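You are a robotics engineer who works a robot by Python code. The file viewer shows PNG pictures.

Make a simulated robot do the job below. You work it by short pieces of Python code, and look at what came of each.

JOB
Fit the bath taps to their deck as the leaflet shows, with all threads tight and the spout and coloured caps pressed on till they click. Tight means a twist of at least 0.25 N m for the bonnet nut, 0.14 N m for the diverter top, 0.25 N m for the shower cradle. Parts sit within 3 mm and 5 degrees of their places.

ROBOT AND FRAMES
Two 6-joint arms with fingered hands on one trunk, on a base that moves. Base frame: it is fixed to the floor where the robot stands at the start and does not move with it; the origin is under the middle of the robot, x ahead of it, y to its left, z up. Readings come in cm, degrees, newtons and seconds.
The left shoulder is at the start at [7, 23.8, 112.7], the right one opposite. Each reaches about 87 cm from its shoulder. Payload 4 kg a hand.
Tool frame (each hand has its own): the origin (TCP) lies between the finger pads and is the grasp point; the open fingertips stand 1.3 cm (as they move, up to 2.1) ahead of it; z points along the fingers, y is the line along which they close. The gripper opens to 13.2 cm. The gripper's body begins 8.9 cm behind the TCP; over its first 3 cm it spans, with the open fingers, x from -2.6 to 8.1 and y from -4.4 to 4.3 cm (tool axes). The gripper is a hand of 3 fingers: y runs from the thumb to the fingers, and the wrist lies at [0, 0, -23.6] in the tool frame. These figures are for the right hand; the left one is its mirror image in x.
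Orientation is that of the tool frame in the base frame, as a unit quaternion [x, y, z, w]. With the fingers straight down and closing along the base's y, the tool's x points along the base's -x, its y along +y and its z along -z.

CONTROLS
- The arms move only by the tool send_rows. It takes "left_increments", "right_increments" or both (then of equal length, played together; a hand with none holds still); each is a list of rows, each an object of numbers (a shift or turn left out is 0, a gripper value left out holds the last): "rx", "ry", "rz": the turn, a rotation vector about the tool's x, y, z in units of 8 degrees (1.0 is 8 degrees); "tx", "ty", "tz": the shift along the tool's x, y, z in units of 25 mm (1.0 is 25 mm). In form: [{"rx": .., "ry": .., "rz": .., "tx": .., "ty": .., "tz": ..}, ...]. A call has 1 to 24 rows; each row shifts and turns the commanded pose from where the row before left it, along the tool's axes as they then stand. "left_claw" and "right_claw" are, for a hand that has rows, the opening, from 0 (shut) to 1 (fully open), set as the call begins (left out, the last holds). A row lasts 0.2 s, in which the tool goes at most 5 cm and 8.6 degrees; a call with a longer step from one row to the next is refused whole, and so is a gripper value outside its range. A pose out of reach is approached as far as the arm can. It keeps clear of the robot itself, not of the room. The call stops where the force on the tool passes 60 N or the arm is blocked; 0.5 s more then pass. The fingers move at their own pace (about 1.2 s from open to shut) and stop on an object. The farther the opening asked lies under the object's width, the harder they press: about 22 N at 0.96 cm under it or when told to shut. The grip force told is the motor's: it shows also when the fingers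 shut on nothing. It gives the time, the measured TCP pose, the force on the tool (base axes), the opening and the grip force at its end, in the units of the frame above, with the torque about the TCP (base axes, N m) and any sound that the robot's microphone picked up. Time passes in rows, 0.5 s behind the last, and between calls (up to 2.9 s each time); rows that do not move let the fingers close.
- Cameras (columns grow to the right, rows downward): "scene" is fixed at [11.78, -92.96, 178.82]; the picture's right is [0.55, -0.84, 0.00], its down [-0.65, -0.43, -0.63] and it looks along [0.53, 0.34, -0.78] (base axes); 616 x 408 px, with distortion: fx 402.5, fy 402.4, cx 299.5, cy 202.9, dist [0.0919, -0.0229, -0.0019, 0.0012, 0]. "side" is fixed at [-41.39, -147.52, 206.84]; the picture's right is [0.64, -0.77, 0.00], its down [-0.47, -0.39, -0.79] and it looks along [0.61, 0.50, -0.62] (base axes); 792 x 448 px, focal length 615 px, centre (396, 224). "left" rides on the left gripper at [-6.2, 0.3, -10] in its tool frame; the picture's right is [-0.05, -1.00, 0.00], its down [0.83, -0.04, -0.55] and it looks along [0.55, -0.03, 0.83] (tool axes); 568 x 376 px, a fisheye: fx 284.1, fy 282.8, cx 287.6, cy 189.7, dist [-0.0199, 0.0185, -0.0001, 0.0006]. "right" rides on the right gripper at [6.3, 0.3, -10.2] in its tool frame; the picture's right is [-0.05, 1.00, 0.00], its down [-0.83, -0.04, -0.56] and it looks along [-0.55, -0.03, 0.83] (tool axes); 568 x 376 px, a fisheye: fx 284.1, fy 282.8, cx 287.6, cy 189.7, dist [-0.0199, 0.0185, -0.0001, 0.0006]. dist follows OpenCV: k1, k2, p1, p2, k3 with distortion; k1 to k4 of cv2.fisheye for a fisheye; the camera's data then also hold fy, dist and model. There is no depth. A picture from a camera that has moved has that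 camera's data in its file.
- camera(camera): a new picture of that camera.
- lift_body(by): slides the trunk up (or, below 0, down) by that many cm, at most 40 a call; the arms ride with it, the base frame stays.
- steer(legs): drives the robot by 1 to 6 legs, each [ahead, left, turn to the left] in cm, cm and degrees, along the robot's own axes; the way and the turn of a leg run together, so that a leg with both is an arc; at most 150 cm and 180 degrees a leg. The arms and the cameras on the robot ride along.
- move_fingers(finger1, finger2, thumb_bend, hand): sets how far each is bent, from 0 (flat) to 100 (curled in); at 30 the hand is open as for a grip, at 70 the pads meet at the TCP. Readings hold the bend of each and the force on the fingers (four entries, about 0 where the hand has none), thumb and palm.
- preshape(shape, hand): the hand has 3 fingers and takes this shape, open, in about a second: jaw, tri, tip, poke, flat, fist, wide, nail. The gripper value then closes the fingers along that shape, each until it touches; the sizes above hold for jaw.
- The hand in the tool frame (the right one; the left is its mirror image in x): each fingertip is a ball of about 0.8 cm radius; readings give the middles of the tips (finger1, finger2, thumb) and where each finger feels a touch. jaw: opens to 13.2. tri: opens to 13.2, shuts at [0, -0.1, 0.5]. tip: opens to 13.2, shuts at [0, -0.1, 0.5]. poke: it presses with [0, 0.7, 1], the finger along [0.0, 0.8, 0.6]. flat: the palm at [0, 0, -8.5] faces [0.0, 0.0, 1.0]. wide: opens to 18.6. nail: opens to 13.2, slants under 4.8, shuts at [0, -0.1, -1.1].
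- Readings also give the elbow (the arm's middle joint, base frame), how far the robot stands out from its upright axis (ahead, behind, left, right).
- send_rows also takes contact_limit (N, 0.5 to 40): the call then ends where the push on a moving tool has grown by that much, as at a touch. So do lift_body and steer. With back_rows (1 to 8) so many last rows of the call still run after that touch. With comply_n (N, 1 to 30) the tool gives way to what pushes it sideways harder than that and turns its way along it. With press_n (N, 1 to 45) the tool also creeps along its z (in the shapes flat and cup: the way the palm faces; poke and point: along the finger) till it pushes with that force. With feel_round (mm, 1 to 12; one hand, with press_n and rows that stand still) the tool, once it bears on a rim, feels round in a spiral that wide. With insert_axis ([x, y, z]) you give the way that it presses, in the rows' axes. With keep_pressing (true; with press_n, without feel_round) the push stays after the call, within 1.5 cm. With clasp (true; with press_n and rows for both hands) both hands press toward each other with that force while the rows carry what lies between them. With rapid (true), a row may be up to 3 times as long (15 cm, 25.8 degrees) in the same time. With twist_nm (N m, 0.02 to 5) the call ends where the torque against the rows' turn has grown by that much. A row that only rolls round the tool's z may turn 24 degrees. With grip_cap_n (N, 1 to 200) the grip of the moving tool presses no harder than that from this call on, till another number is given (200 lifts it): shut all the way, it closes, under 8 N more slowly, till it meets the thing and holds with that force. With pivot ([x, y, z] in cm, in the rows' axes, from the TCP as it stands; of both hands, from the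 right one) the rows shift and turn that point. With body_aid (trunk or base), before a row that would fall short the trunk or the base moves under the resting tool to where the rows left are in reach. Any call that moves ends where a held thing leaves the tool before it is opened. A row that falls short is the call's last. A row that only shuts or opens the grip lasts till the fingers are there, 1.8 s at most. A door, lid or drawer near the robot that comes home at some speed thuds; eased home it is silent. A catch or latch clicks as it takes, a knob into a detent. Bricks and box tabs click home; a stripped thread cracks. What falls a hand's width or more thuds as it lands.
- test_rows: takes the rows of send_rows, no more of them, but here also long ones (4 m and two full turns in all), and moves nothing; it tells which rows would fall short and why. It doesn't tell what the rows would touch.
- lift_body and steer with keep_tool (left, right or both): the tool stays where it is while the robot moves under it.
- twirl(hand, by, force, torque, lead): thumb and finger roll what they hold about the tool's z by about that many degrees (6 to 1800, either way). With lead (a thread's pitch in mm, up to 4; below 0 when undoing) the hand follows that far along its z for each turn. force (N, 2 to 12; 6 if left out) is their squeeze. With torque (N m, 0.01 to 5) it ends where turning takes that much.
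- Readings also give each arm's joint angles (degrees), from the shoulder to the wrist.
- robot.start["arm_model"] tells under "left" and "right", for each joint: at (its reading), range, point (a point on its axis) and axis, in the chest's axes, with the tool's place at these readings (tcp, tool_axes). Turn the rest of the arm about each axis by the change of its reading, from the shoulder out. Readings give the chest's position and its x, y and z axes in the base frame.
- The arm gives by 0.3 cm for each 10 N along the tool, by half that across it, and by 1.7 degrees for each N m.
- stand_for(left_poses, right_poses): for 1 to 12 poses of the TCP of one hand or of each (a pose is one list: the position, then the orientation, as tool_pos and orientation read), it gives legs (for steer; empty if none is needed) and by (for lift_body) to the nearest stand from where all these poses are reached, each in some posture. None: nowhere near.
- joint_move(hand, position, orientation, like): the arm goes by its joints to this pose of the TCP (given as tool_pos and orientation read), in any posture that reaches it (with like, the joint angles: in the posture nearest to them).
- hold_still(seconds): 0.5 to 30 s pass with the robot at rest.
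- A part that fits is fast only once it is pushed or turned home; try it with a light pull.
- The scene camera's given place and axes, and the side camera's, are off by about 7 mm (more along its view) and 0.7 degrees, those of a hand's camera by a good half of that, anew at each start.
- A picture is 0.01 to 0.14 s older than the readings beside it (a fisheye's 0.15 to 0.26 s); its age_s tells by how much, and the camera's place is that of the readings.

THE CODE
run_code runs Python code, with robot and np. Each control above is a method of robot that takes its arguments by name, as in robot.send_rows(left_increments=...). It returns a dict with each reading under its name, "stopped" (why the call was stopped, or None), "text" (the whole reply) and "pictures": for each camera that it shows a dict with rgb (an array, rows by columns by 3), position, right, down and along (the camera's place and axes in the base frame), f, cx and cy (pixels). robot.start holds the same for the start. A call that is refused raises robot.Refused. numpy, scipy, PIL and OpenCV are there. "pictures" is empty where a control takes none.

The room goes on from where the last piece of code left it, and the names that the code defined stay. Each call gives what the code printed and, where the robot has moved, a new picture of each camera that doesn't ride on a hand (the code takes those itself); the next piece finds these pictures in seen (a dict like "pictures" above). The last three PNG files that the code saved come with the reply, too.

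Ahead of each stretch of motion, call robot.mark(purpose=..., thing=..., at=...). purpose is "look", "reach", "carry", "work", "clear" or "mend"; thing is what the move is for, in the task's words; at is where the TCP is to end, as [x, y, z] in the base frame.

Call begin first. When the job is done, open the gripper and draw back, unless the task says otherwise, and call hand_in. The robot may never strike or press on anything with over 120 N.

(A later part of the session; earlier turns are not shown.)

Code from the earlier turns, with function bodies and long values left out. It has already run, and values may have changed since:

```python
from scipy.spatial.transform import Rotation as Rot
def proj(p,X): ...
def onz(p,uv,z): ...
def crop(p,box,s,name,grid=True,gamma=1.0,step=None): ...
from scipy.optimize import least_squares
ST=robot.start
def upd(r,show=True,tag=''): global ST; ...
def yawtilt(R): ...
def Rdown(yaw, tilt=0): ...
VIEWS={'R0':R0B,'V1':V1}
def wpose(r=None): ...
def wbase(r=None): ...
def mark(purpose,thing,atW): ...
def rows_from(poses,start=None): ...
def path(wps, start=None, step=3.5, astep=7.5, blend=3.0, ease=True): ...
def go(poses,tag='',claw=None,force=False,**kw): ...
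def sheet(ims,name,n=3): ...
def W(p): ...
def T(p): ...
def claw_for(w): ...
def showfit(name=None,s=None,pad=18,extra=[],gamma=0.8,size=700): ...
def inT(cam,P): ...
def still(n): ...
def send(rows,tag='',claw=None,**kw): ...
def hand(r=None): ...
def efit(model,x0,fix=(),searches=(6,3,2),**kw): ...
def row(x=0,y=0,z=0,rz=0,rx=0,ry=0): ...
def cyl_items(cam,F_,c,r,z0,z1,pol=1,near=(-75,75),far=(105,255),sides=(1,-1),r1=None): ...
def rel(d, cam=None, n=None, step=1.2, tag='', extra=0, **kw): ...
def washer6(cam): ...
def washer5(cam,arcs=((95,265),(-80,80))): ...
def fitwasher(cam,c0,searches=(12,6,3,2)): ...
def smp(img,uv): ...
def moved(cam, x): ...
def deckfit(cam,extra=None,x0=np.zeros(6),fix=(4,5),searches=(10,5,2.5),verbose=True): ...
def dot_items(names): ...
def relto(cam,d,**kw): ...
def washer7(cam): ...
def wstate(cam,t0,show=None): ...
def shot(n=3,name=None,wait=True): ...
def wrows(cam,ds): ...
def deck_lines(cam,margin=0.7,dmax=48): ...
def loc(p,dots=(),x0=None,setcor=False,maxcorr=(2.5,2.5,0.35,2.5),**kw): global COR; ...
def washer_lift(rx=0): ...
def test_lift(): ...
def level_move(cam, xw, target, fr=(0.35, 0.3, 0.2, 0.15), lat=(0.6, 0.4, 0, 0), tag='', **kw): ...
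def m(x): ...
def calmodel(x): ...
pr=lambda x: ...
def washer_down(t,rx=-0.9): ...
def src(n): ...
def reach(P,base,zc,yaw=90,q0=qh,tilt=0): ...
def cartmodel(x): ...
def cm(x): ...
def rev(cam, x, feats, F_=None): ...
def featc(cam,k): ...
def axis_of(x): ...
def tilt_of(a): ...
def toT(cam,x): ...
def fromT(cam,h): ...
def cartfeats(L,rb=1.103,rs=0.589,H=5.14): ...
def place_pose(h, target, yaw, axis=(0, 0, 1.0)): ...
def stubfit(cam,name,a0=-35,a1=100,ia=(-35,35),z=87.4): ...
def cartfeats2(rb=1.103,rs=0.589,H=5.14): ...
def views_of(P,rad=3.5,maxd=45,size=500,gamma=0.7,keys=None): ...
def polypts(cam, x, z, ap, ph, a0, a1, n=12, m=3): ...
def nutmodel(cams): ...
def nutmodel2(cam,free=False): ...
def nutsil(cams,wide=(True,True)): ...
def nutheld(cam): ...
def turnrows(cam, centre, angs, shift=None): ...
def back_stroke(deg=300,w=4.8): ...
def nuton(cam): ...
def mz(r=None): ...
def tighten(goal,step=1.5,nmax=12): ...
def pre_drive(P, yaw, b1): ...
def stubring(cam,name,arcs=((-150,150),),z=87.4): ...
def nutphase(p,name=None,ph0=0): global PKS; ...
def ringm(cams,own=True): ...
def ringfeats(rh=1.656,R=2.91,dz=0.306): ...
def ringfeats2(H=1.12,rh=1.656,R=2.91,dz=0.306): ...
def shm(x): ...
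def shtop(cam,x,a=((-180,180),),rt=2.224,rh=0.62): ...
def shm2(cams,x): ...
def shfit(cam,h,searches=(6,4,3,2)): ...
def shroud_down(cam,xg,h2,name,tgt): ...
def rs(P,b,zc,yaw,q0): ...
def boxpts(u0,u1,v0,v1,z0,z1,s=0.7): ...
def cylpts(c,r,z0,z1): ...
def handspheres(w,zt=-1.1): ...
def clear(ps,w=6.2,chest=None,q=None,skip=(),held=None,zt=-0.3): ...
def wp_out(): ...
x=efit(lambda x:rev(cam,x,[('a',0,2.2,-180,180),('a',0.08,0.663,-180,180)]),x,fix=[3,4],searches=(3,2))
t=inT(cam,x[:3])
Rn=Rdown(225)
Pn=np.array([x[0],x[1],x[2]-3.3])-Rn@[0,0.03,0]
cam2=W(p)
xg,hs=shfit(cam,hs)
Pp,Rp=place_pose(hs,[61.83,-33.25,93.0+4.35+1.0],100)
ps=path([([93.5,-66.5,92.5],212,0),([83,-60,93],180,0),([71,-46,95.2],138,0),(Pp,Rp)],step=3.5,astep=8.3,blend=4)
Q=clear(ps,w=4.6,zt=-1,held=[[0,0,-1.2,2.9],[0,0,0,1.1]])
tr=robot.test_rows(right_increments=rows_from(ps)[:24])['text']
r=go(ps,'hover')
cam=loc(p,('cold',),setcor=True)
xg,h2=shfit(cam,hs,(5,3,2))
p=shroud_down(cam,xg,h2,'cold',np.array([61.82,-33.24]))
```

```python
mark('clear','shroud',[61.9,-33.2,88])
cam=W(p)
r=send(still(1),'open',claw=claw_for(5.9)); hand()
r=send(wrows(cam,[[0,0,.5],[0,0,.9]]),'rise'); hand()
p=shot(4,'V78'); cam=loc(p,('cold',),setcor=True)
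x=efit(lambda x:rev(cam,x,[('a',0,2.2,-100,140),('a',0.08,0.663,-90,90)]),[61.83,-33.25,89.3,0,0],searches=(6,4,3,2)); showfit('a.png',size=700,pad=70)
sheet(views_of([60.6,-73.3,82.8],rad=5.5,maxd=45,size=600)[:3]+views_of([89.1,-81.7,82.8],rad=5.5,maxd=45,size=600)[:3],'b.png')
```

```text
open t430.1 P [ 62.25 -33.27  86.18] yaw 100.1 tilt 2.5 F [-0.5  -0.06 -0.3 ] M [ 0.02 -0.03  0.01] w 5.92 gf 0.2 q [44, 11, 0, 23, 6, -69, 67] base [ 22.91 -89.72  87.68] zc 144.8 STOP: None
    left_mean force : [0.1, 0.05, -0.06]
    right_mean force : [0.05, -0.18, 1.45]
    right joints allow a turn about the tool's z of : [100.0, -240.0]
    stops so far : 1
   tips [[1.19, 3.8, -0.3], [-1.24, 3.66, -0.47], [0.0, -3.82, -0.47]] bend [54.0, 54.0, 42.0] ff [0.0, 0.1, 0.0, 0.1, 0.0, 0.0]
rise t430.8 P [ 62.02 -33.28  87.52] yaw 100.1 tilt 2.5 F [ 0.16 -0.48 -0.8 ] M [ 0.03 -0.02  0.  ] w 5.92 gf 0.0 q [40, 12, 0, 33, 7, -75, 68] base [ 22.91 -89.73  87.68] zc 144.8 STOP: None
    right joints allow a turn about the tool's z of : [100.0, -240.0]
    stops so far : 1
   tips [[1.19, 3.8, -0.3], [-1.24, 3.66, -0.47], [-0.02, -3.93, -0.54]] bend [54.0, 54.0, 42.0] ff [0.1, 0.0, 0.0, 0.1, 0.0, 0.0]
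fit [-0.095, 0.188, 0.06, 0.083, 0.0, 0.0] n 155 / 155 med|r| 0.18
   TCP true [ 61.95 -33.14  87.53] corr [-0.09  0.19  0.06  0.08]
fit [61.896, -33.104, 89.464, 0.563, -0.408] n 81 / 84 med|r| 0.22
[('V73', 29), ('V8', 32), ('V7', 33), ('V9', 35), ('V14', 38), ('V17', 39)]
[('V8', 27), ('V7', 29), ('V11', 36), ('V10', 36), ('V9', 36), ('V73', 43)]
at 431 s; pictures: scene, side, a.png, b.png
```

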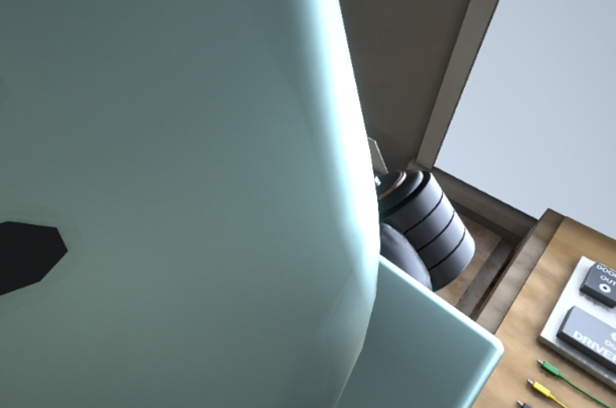

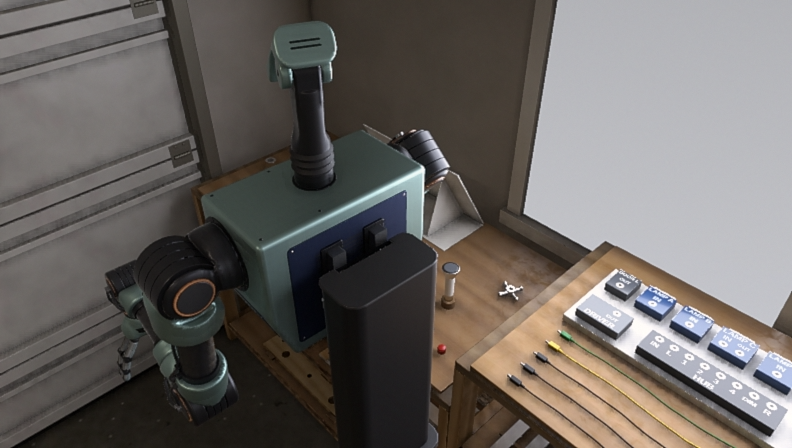

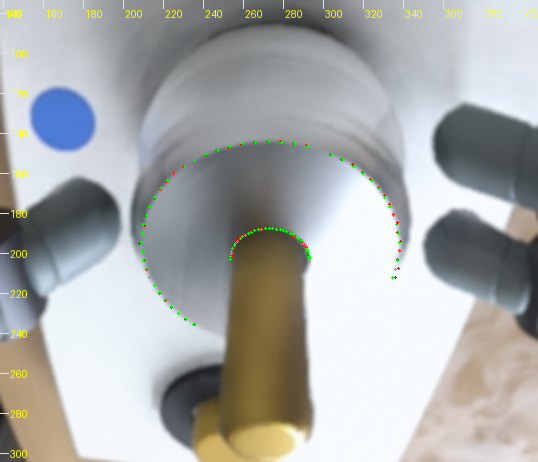

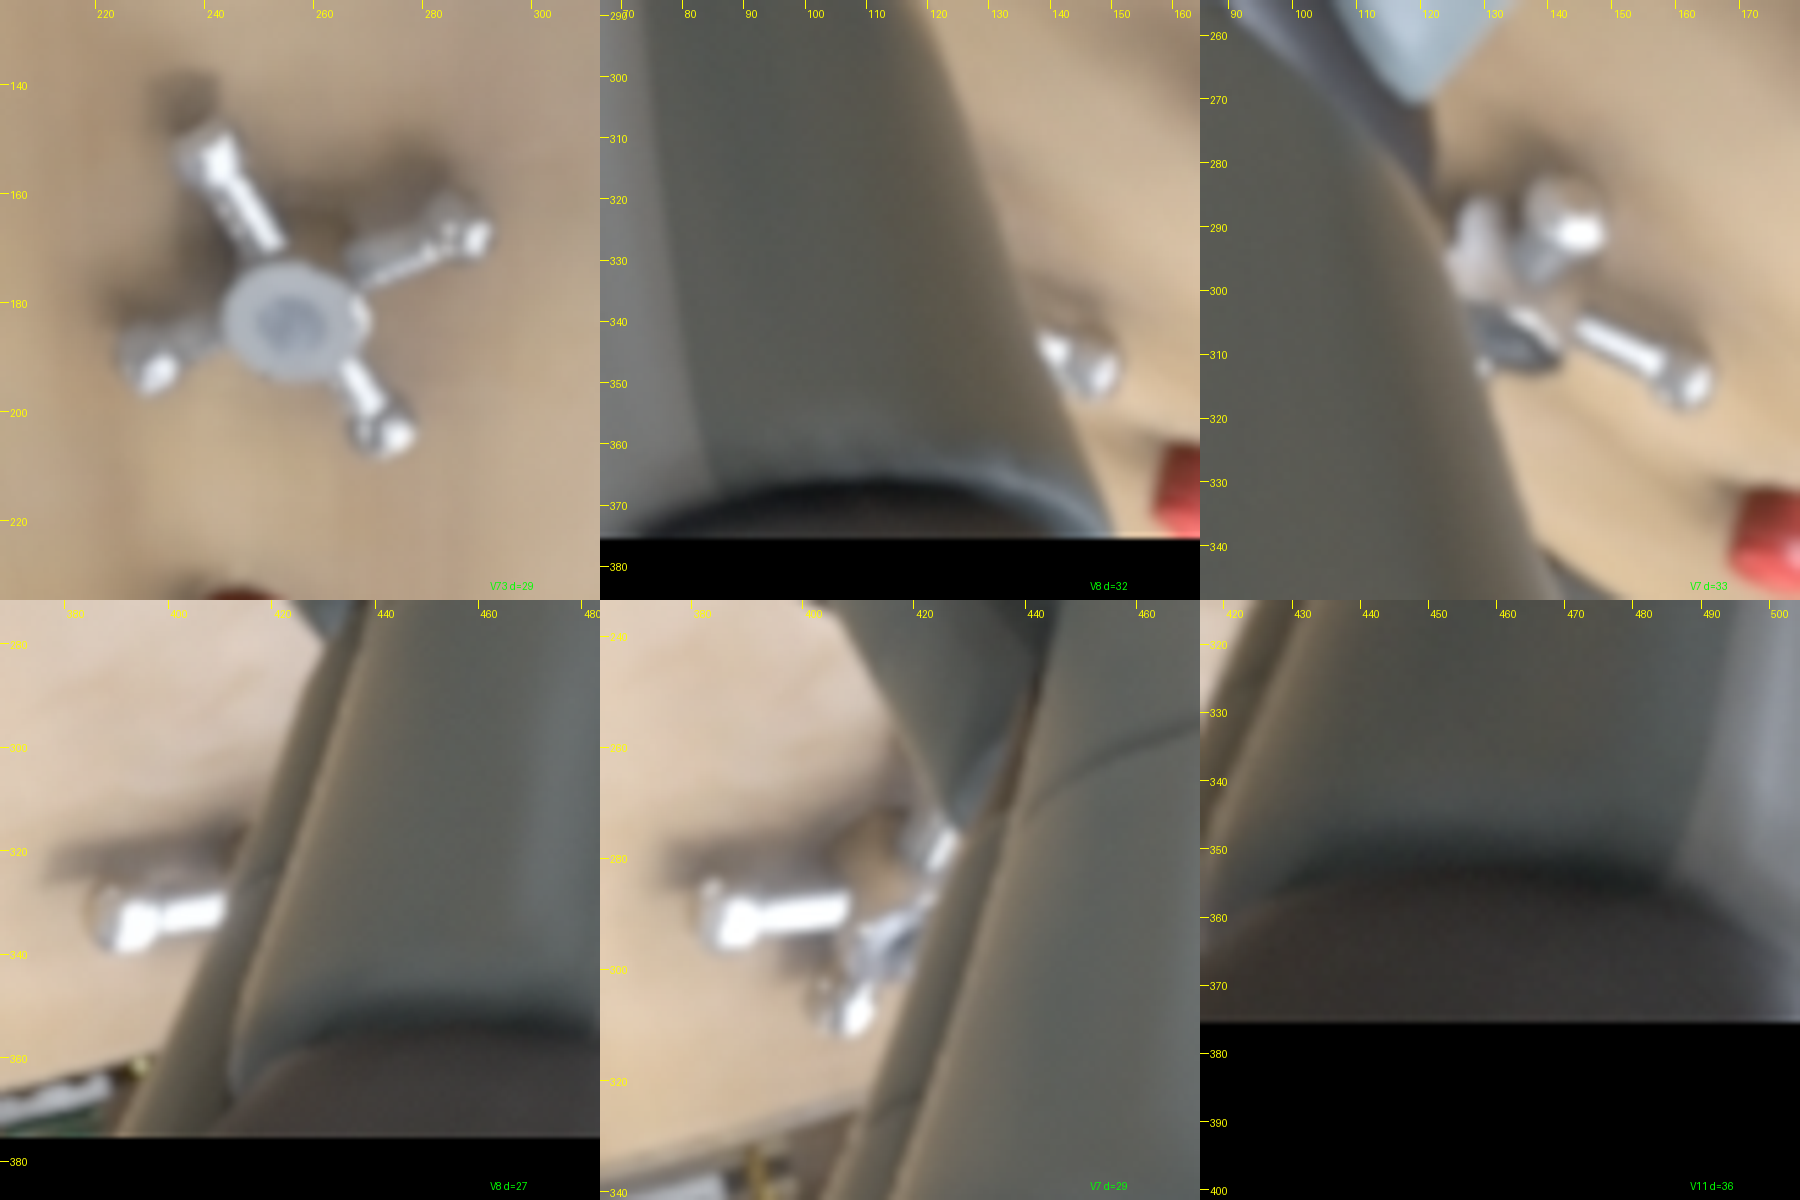

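```python
c=W(VIEWS['V73'])
B=onz(c,np.array([(240.5,153),(287,166),(272.5,203.5),(229.5,191)]),82.7); ctr=B.mean(0); D=B-ctr
print(ctr,np.degrees(np.arctan2(D[:,1],D[:,0])).round(1),np.linalg.norm(D,axis=1))
for z in (83.4,83.7,84.0): print(z,onz(c,(256.5,183.5),z))
ims=views_of([66,-61.45,86],rad=10,maxd=50,size=640); sheet(ims[:6],'a.png')
```

```text
[ 60.5 -73.2  82.7] [ 117.7   28.4  -62.8 -152.8] [3.33 3.37 3.4  3.34]
83.4 [ 60.49 -73.27  83.4 ]
83.7 [ 60.52 -73.07  83.7 ]
84.0 [ 60.56 -72.88  84.  ]
[('V73', 21), ('V8', 22), ('V10', 22), ('V9', 23), ('V7', 23), ('V14', 26), ('V17', 27), ('V46', 36), ('V45', 37), ('V20', 37), ('V77', 39), ('V6', 44), ('V64', 49), ('V25', 50)]
at 431 s; pictures: a.png
```

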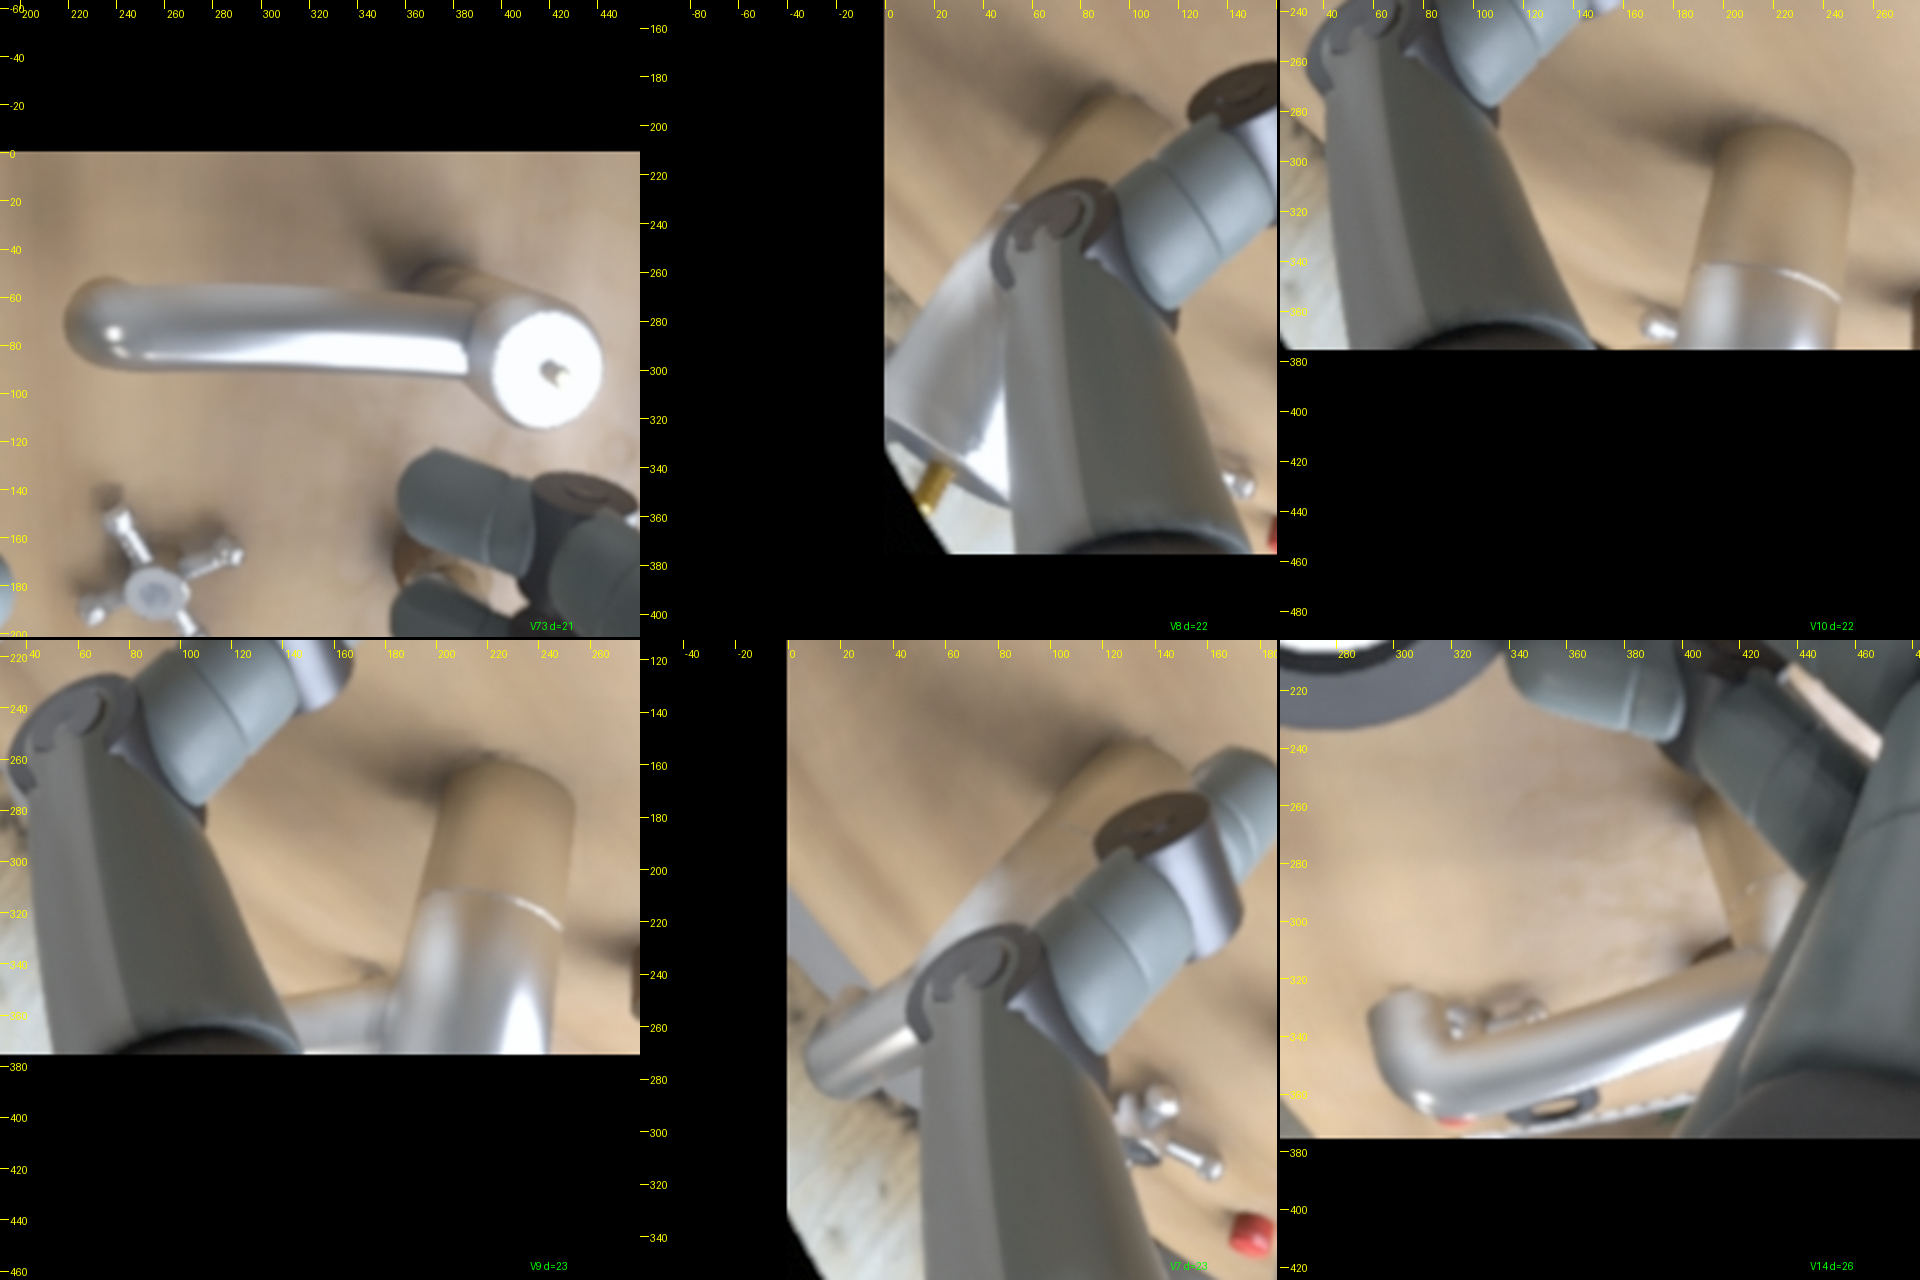

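```python
r=upd(robot.lift_body(by=3.4),tag='trunk')
mark('reach','cross handle',[61.1,-73.4,81.7])
Rn=Rdown(72.5); Pn=np.array([60.5,-73.2,86.2])+Rn@[0,0.6,0]
P0,R0=wpose()
ps=path([(P0+[0.8,-5,1.2],R0),([61.3,-62,93],82,0),([60.9,-70.5,91],74,0),(Pn,Rn)],step=3.8,blend=3); Q=clear(ps,w=5.5,zt=-0.5)
r=go(ps,'over handle',claw=claw_for(4.7)); hand()
p=shot(5,'V79'); cam=W(p); crop(p,(170,40,400,230),6,'a.png',gamma=0.8)
```

```text
trunk t432.4 P [ 61.89 -33.12  90.74] yaw 100.2 tilt 2.5 F [ 0.3   0.04 -0.4 ] M [-0.03 -0.    0.  ] w 5.92 gf 0.1 q [40, 12, 0, 34, 7, -76, 68] base [ 22.89 -89.59  87.76] zc 148.0 STOP: None
    stops so far : 1
check n 13 err 0.01 qmin [-43.  13.  44.   9. -92.  69.] qmax [ 34.  40. 116.  32. -63. 121.] qend [-43.  33. 109.  27. -63. 117.] elbow zmin 118
{'handset': (1.4, 11, [1.0, 7.0, -6.0]), 'spout': (2.6, 8, [1.0, 4.0, -0.0]), 'cold': (1.6, 0, [1.0, 4.0, -0.0])}
over handle t436.1 P [ 61.03 -73.36  86.33] yaw 72.6 tilt 0.3 F [-0.06  0.5   0.8 ] M [-0.    0.02  0.02] w 4.84 gf 0.1 q [-43, 34, 0, 109, 27, -64, 117] base [ 22.89 -89.59  87.76] zc 148.1 STOP: None
    right joints allow a turn about the tool's z of : [50.0, -280.0]
    stops so far : 1
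   tips [[1.22, 3.19, -1.13], [-1.24, 3.09, -1.1], [0.01, -3.21, -1.19]] bend [59.0, 59.0, 42.0] ff [0.0, 0.0, 0.0, 0.0, 0.1, 0.0]
at 437 s; pictures: scene, side, a.png
```

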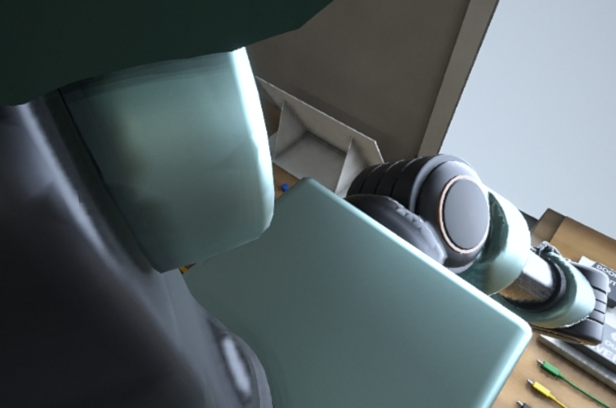

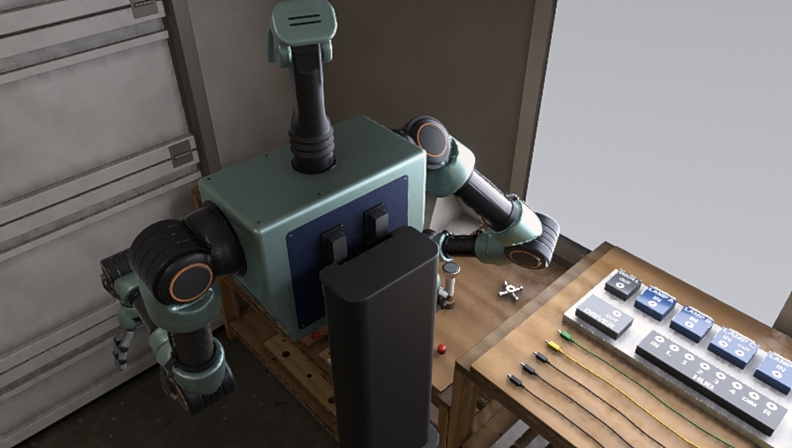

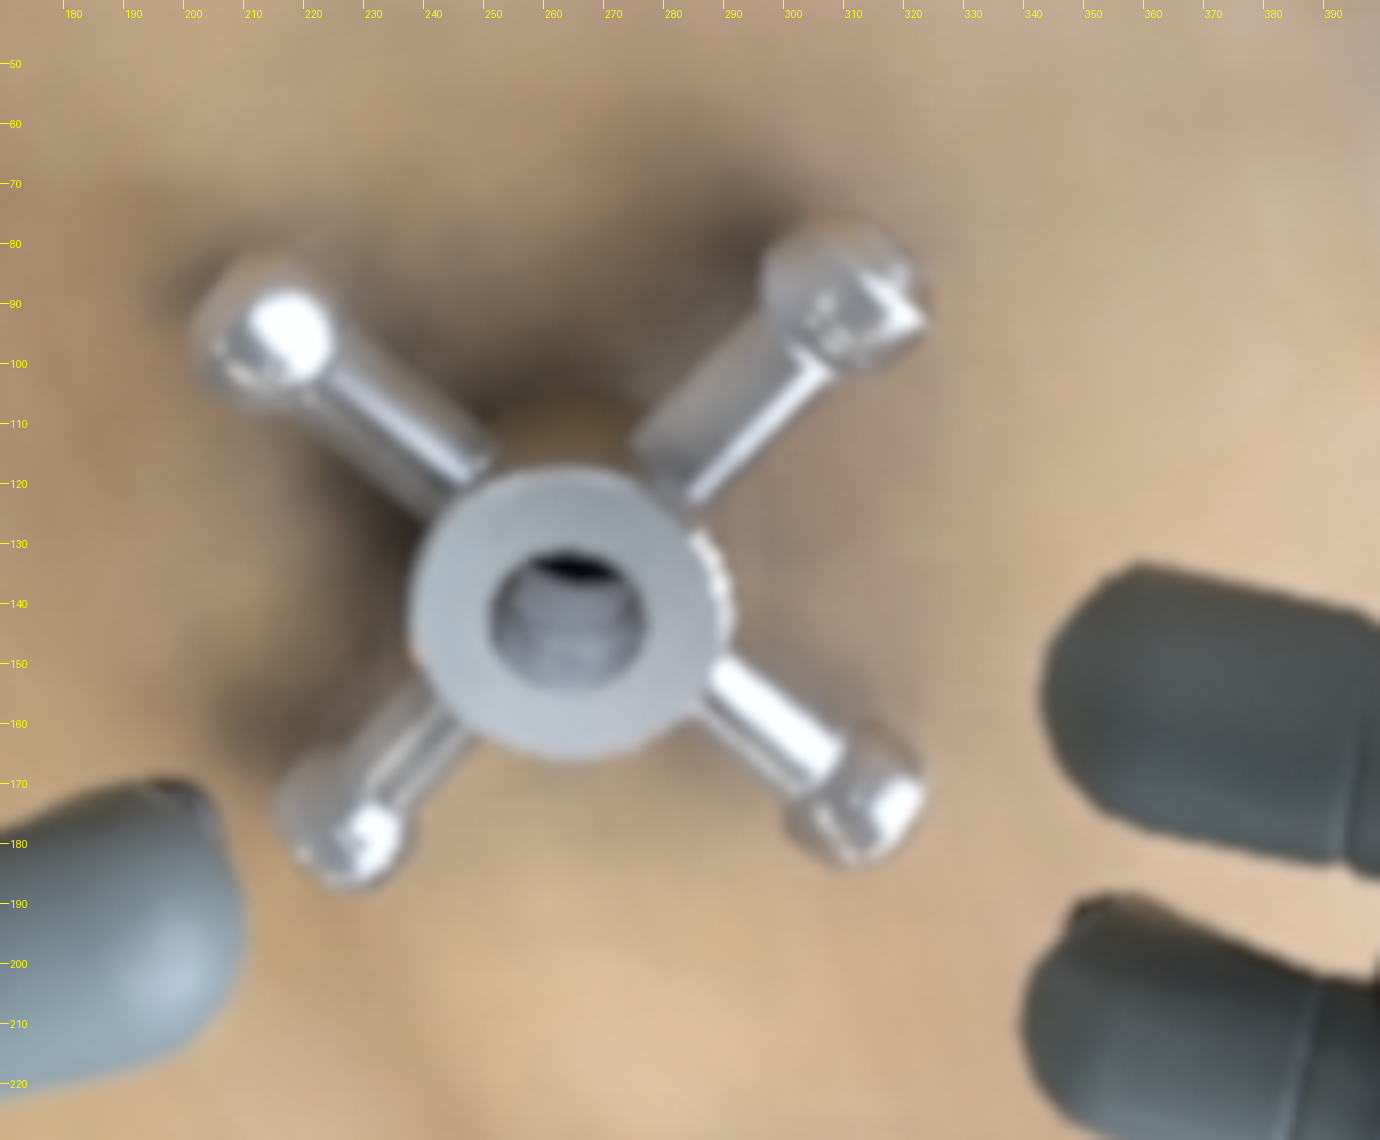

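```python
def ballpts(cam,c,r,away,span=120,n=13):
    # outline of a ball, the part within span of the direction 'away'
    d=c-cam['position']; d/=np.linalg.norm(d); a=away-d*(away@d); a/=np.linalg.norm(a); b=np.cross(d,a)
    t=np.radians(np.linspace(-span,span,n))[:,None]; N=np.cos(t)*a+np.sin(t)*b
    return c+r*N,N,-np.sin(t)*a+np.cos(t)*b
def handlem(cam,x,ks=(0,1,2,3),hub=((-180,180),),hole=((-180,180),),span=120):
    # x: hub top centre, tilts, phase, hub r, hole r, knob radius, knob r, knob drop
    R=Rot.from_rotvec(np.radians([x[3],x[4],0])).as_matrix()
    out=rev(cam,x,[('a',0,x[6],*a) for a in hub]+[('a',0,x[7],*a) for a in hole])
    for k in ks:
        a=np.radians(x[5]+90*k); e=R@[np.cos(a),np.sin(a),0]
        out.append((cam,cam['rgb'],ballpts(cam,x[:3]+e*x[8]-R[:,2]*x[10],x[9],e,span),0))
    return out
c73=W(VIEWS['V73'])
x0=[60.5,-73.2,83.6,0,0,27.5,1.27,0.63,3.36,0.66,0.9]
xh=efit(lambda x:handlem(cam,x),x0,fix=[2,3,4],searches=(8,5,3,2),minmag=1.5)
def both(x):
    y=x[:11].copy(); y[:2]+=x[11:13]; return handlem(cam,x[:11])+handlem(c73,y,hole=())
xb=efit(both,np.r_[xh,0,0],fix=[3,4,12],searches=(4,3,2),minmag=1.5); showfit('a.png',size=900); print(inT(cam,xb[:3]))
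```

```text
fit [60.52, -73.088, 83.6, 0.0, 0.0, 28.541, 1.272, 0.627, 3.405, 0.466, 0.98] n 183 / 196 med|r| 0.33
fit [60.625, -72.924, 84.003, 0.0, 0.0, 27.92, 1.251, 0.606, 3.272, 0.488, 0.896, -0.077, 0.0] n 291 / 320 med|r| 0.32
[ 0.31 -0.57  2.25]
at 437 s; pictures: a.png
```

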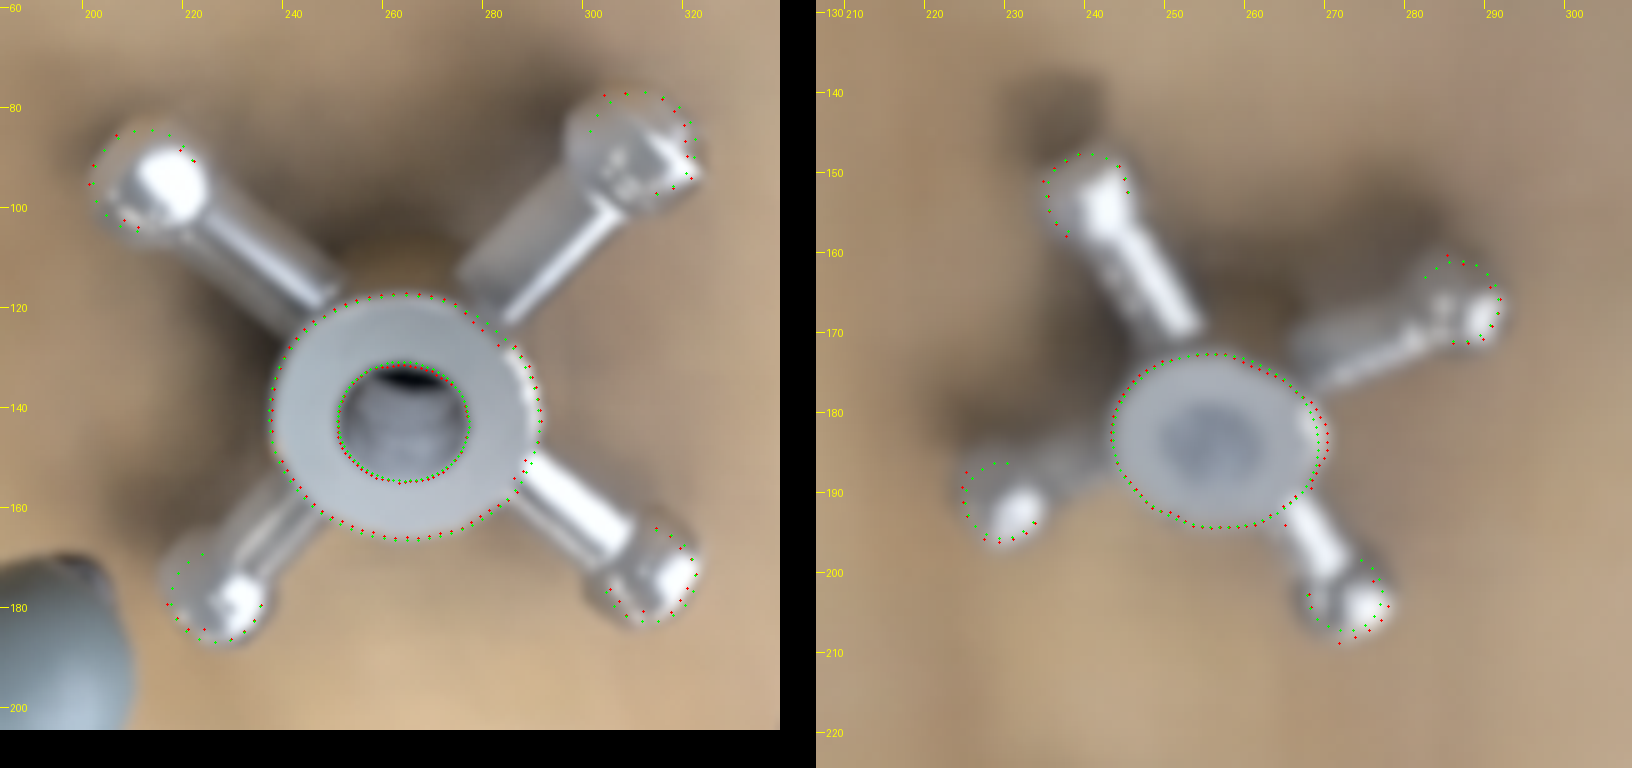

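```python
Rn=Rdown(28.2+45); Pn=np.array([60.51,-73.14,81.6])+Rn@[0,0.6,0]
ps=[(cam['Pt']+(Pn-cam['Pt'])*[a,a,b],Rn) for a,b in ((0.6,0.15),(1,0.42),(1,0.7),(1,0.9),(1,1))]
r=send(rows_from(ps,(cam['Pt'],cam['Rt'])),'down',contact_limit=3); hand()
p=shot(5,'V80'); cam2=W(p); crop(p,(160,90,390,280),6,'b.png',gamma=0.8)
def both(x):
    y=np.r_[x[:3],0,0,0,x[3],x[4]]; return handlem(cam,y,ks=())+handlem(cam2,y,ks=())
xb=efit(both,[60.51,-73.14,83.5,1.28,0.635],searches=(8,4,3,2)); print(inT(cam2,xb[:3])); showfit('a.png',size=600)
```

```text
down t438.9 P [ 60.99 -73.29  81.76] yaw 73.0 tilt 0.4 F [-0.01 -0.71 -0.4 ] M [-0.01  0.03  0.03] w 4.84 gf 0.0 q [-38, 27, 0, 98, 25, -60, 109] base [ 22.89 -89.59  87.76] zc 148.1 STOP: None
    right joints allow a turn about the tool's z of : [60.0, -280.0]
    stops so far : 1
   tips [[1.22, 3.19, -1.13], [-1.24, 3.09, -1.1], [0.01, -3.21, -1.19]] bend [59.0, 59.0, 42.0] ff [0.0, 0.1, 0.0, 0.0, 0.1, 0.0]
fit [60.582, -73.027, 83.783, 1.246, 0.624] n 285 / 288 med|r| 0.29
[ 0.19 -0.49 -2.03]
at 439 s; pictures: scene, side, b.png, a.png
```

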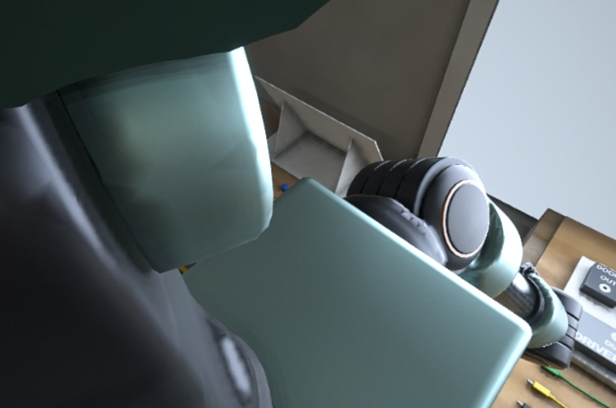

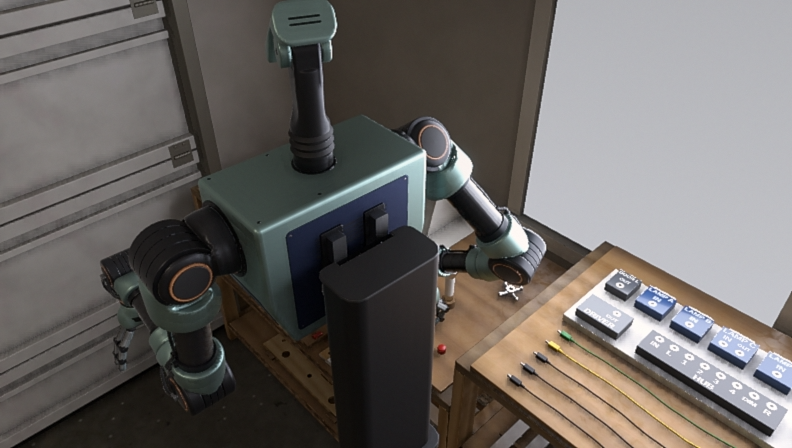

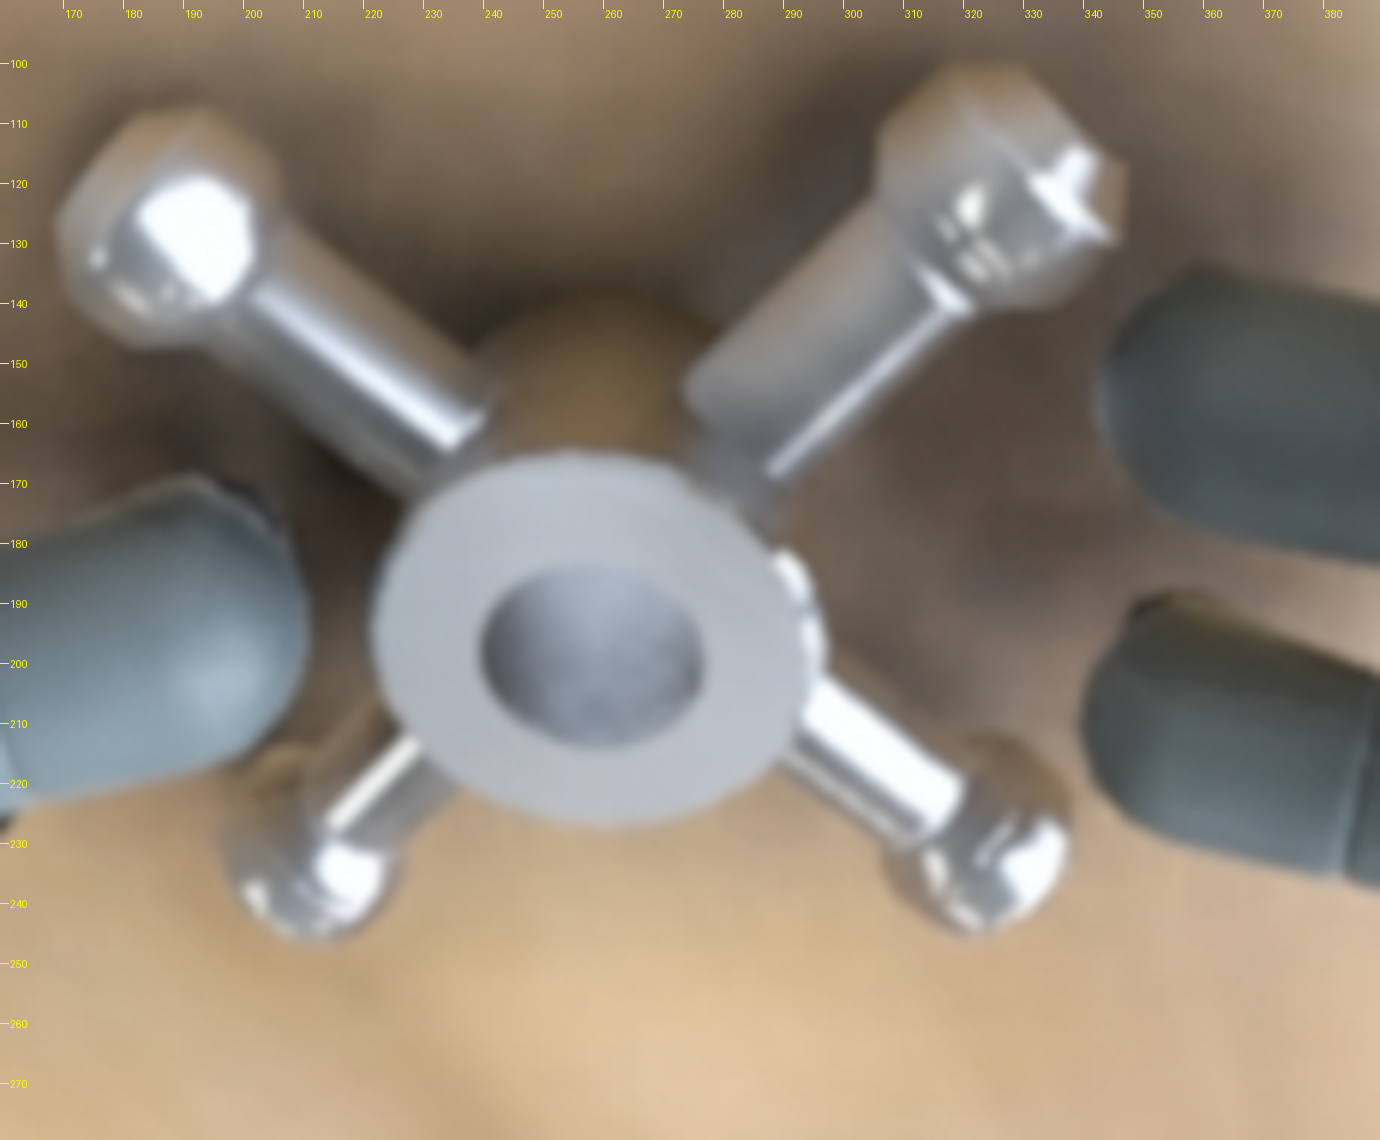

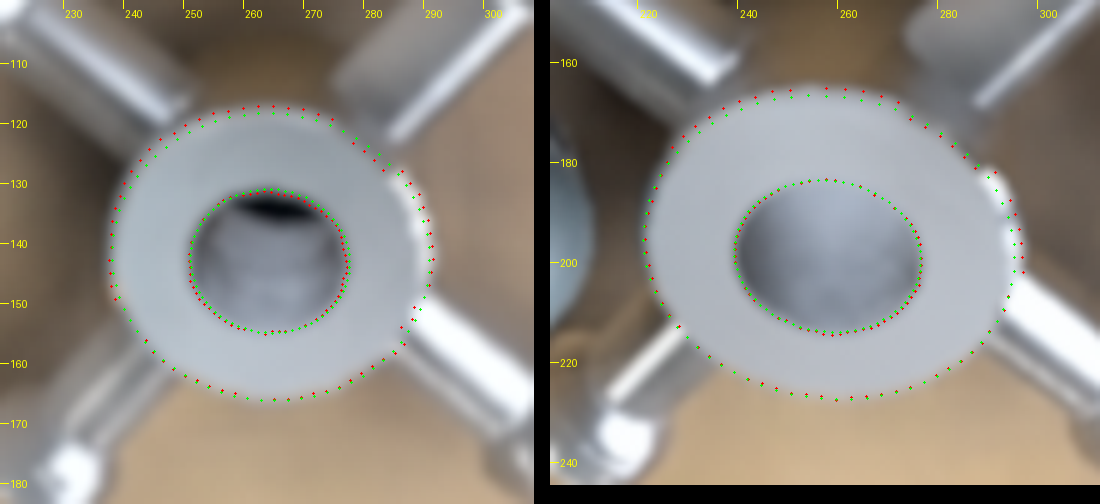

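```python
ct=T(VIEWS['V80'])
K=np.array([(187.5,127.5),(326,120.5),(322.5,228),(211.5,229.5)])
for zt_ in (-2.03,-1.9,-1.8):
    h=onz(ct,(258.3,198.8),zt_)
    hubr=np.linalg.norm(onz(ct,(221.5,195),zt_)-onz(ct,(297,198),zt_))/2
    def f(y):
        P=np.array([[h[0]+y[0]*np.cos(np.radians(y[2]+a)),h[1]+y[0]*np.sin(np.radians(y[2]+a)),y[1]] for a in (-45,45,135,225)]); return (proj(ct,P)-K).ravel()
    s=least_squares(f,[3.3,-1,0]); 
    zb=least_squares(lambda y:proj(ct,np.array([h[0]+hubr,h[1],y[0]]))[1]-138.5,[0.4]).x[0]
    print(zt_,h.round(2),'hub r %.2f'%hubr,'knobs',s.x.round(2),np.abs(s.fun).max().round(1),'bottom z %.2f'%zb,'knob r',(19.5/284*np.linalg.norm(np.r_[h[0]+2.35,h[1]-2.35,s.x[1]]-ct['position'])).round(2))
```

```text
-2.03 [ 0.21 -0.48 -2.03] hub r 1.26 knobs [ 3.26 -1.    0.66] 0.7 bottom z 0.09 knob r 0.68
-1.9 [ 0.12 -0.5  -1.9 ] hub r 1.28 knobs [ 3.32 -0.85  0.66] 0.7 bottom z 0.25 knob r 0.69
-1.8 [ 0.05 -0.52 -1.8 ] hub r 1.30 knobs [ 3.36 -0.74  0.66] 0.7 bottom z 0.38 knob r 0.7
at 439 s; pictures: none, as the robot has not moved
```

```python
r=send([row(x=0.03,y=0.03,z=0.2),row(z=0.17)],'down')
r=send(still(1),'pinch',claw=0,grip_cap_n=12); hand()
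mark('carry','cross handle',[61.83,-33.25,89.6])
r=send([row(z=-0.3),row(z=-0.6),row(z=-0.9)],'lift'); hand()
p=shot(5,'V81'); crop(p,(160,90,390,280),6,'a.png',gamma=0.8)
```

```text
down t440.2 P [ 61.1  -73.26  81.41] yaw 73.0 tilt 0.4 F [ 0.26 -0.47 -0.3 ] M [ 0.04 -0.01 -0.01] w 4.84 gf 0.1 q [-38, 26, 0, 98, 24, -59, 108] base [ 22.89 -89.58  87.76] zc 148.1 STOP: None
    right joints allow a turn about the tool's z of : [60.0, -280.0]
    stops so far : 1
pinch t441.3 P [ 61.12 -73.29  81.39] yaw 73.0 tilt 0.4 F [-0.37  0.56  0.5 ] M [-0.02 -0.04 -0.01] w 3.42 gf 12.0 q [-38, 26, 0, 98, 24, -59, 108] base [ 22.89 -89.59  87.76] zc 148.1 STOP: None
    left_mean force : [0.22, 0.21, 0.11]
    right_mean force : [-0.02, -0.09, 0.21]
    right_touch : [[1.71, 2.1, -1.01], [-1.71, 2.06, -1.06], [0.03, -1.88, -1.24]]
    right joints allow a turn about the tool's z of : [60.0, -280.0]
    stops so far : 1
   tips [[1.25, 2.5, -1.12], [-1.13, 2.37, -1.15], [-0.02, -2.54, -1.27]] bend [65.0, 65.0, 47.0] ff [1.8, 1.7, 0.0, 0.1, 3.3, 0.0]
lift t442.3 P [ 61.11 -73.41  83.22] yaw 73.0 tilt 0.3 F [ 0.15  0.42 -1.8 ] M [-0.02 -0.01  0.  ] w 2.77 gf 12.1 q [-40, 29, 0, 102, 25, -61, 111] base [ 22.89 -89.58  87.76] zc 148.1 STOP: None
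    right_touch : [[1.64, 2.07, -0.78], [-1.72, 1.98, -0.88], [0.09, -1.66, -1.02]]
    right joints allow a turn about the tool's z of : [60.0, -280.0]
    stops so far : 1
   tips [[1.2, 2.1, -1.12], [-1.23, 2.12, -1.02], [-0.03, -2.32, -1.27]] bend [67.0, 67.0, 50.0] ff [12.3, 11.5, 0.0, 0.0, 8.6, 0.0]
at 443 s; pictures: scene, side, a.png
```

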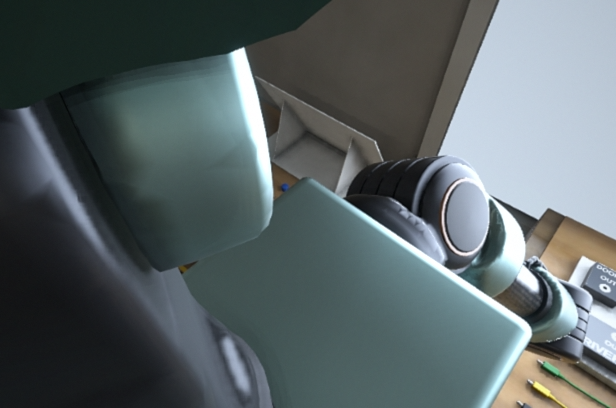

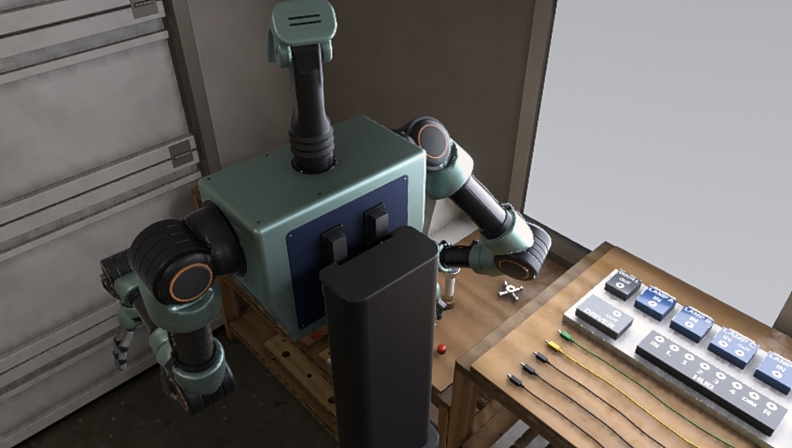

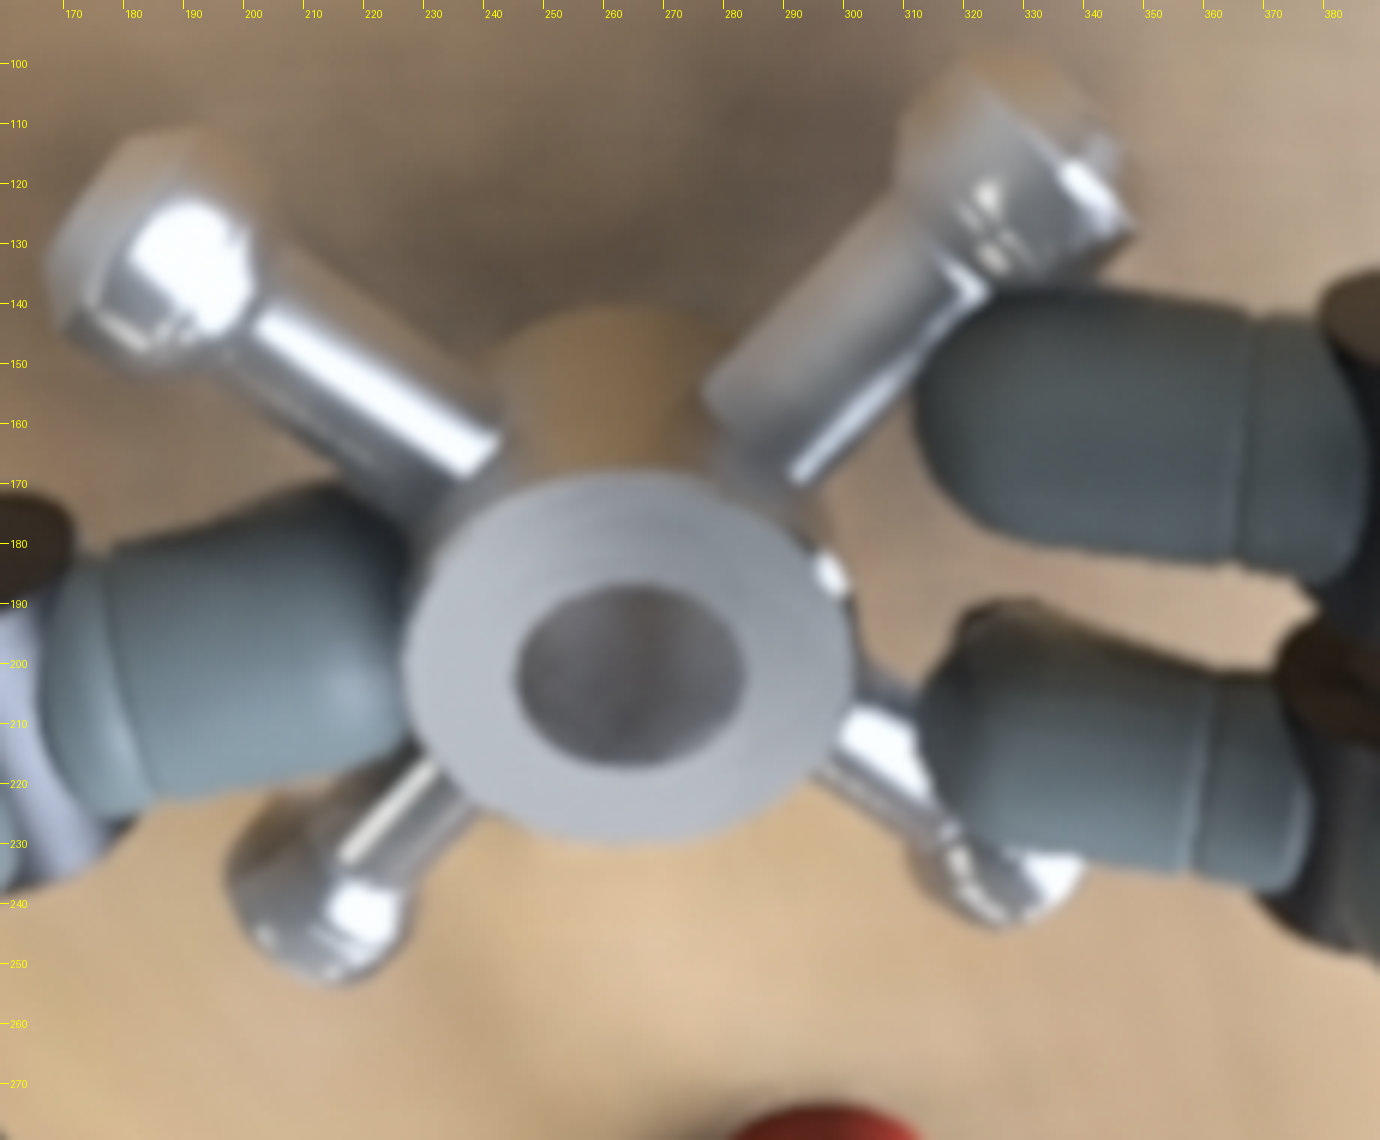

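```python
HD=[1.3,0.65,3.36,0.68,1.06]
def handle2(cam,x,ks,bottom=True,span=100):
    y=np.r_[x[:6],HD]; out=handlem(cam,y,ks=ks,span=span)
    if bottom: out+=rev(cam,y,[('a',-2.18,1.3,-25,25)])
    return out
def hfit(cam,h,ph,searches=(5,3,2),kk=(0,1,3),**kw):
    yaw=yawtilt(cam['Rt'])[0]
    x=efit(lambda x:handle2(cam,x,kk,**kw),np.r_[fromT(cam,h),yaw+ph],searches=searches,minmag=1.5)
    return x,toT(cam,x),x[5]-yaw
cam=W(VIEWS['V81'])
ct=T(VIEWS['V81']); K=np.array([(186,132),(329,118.5),(325.5,228),(213,237),(264.5,202),(227,199),(302,201),(263,140.5)])
def f(y):
    R=Rot.from_rotvec(np.radians(y[3:6])).as_matrix()
    P=[[3.36*np.cos(np.radians(a)),3.36*np.sin(np.radians(a)),1.06] for a in (-45,45,135,225)]+[[0,0,0],[0,-1.3,0],[0,1.3,0],[1.3,0,2.18]]
    r_=proj(ct,np.array(P)@R.T+y[:3])-K; r_[5:7,1]*=0.1; r_[7,0]*=0.1; return r_.ravel()
s=least_squares(f,[0,-0.3,-1.9,0,0,0]); print(s.x.round(2),np.abs(s.fun).max())
hh=(s.x[:3],Rot.from_rotvec(np.radians(s.x[3:6])).apply([0,0,-1.])); print(hh)
xg,h2,ph=hfit(cam,hh,45-s.x[5],(3,2)); print(h2,ph); showfit('a.png',size=1000)
```

```text
[ 0.08 -0.3  -2.04  5.24 -0.01  0.04] 1.1556375912025203
(array([ 0.08, -0.3 , -2.04]), array([ 0.  ,  0.09, -1.  ]))
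fit [60.827, -73.327, 85.142, 3.015, 4.638, 117.309] n 177 / 193 med|r| 0.21
(array([-0.02, -0.3 , -1.95]), array([-0.02,  0.09, -1.  ])) 44.28547641350298
at 443 s; pictures: a.png
```

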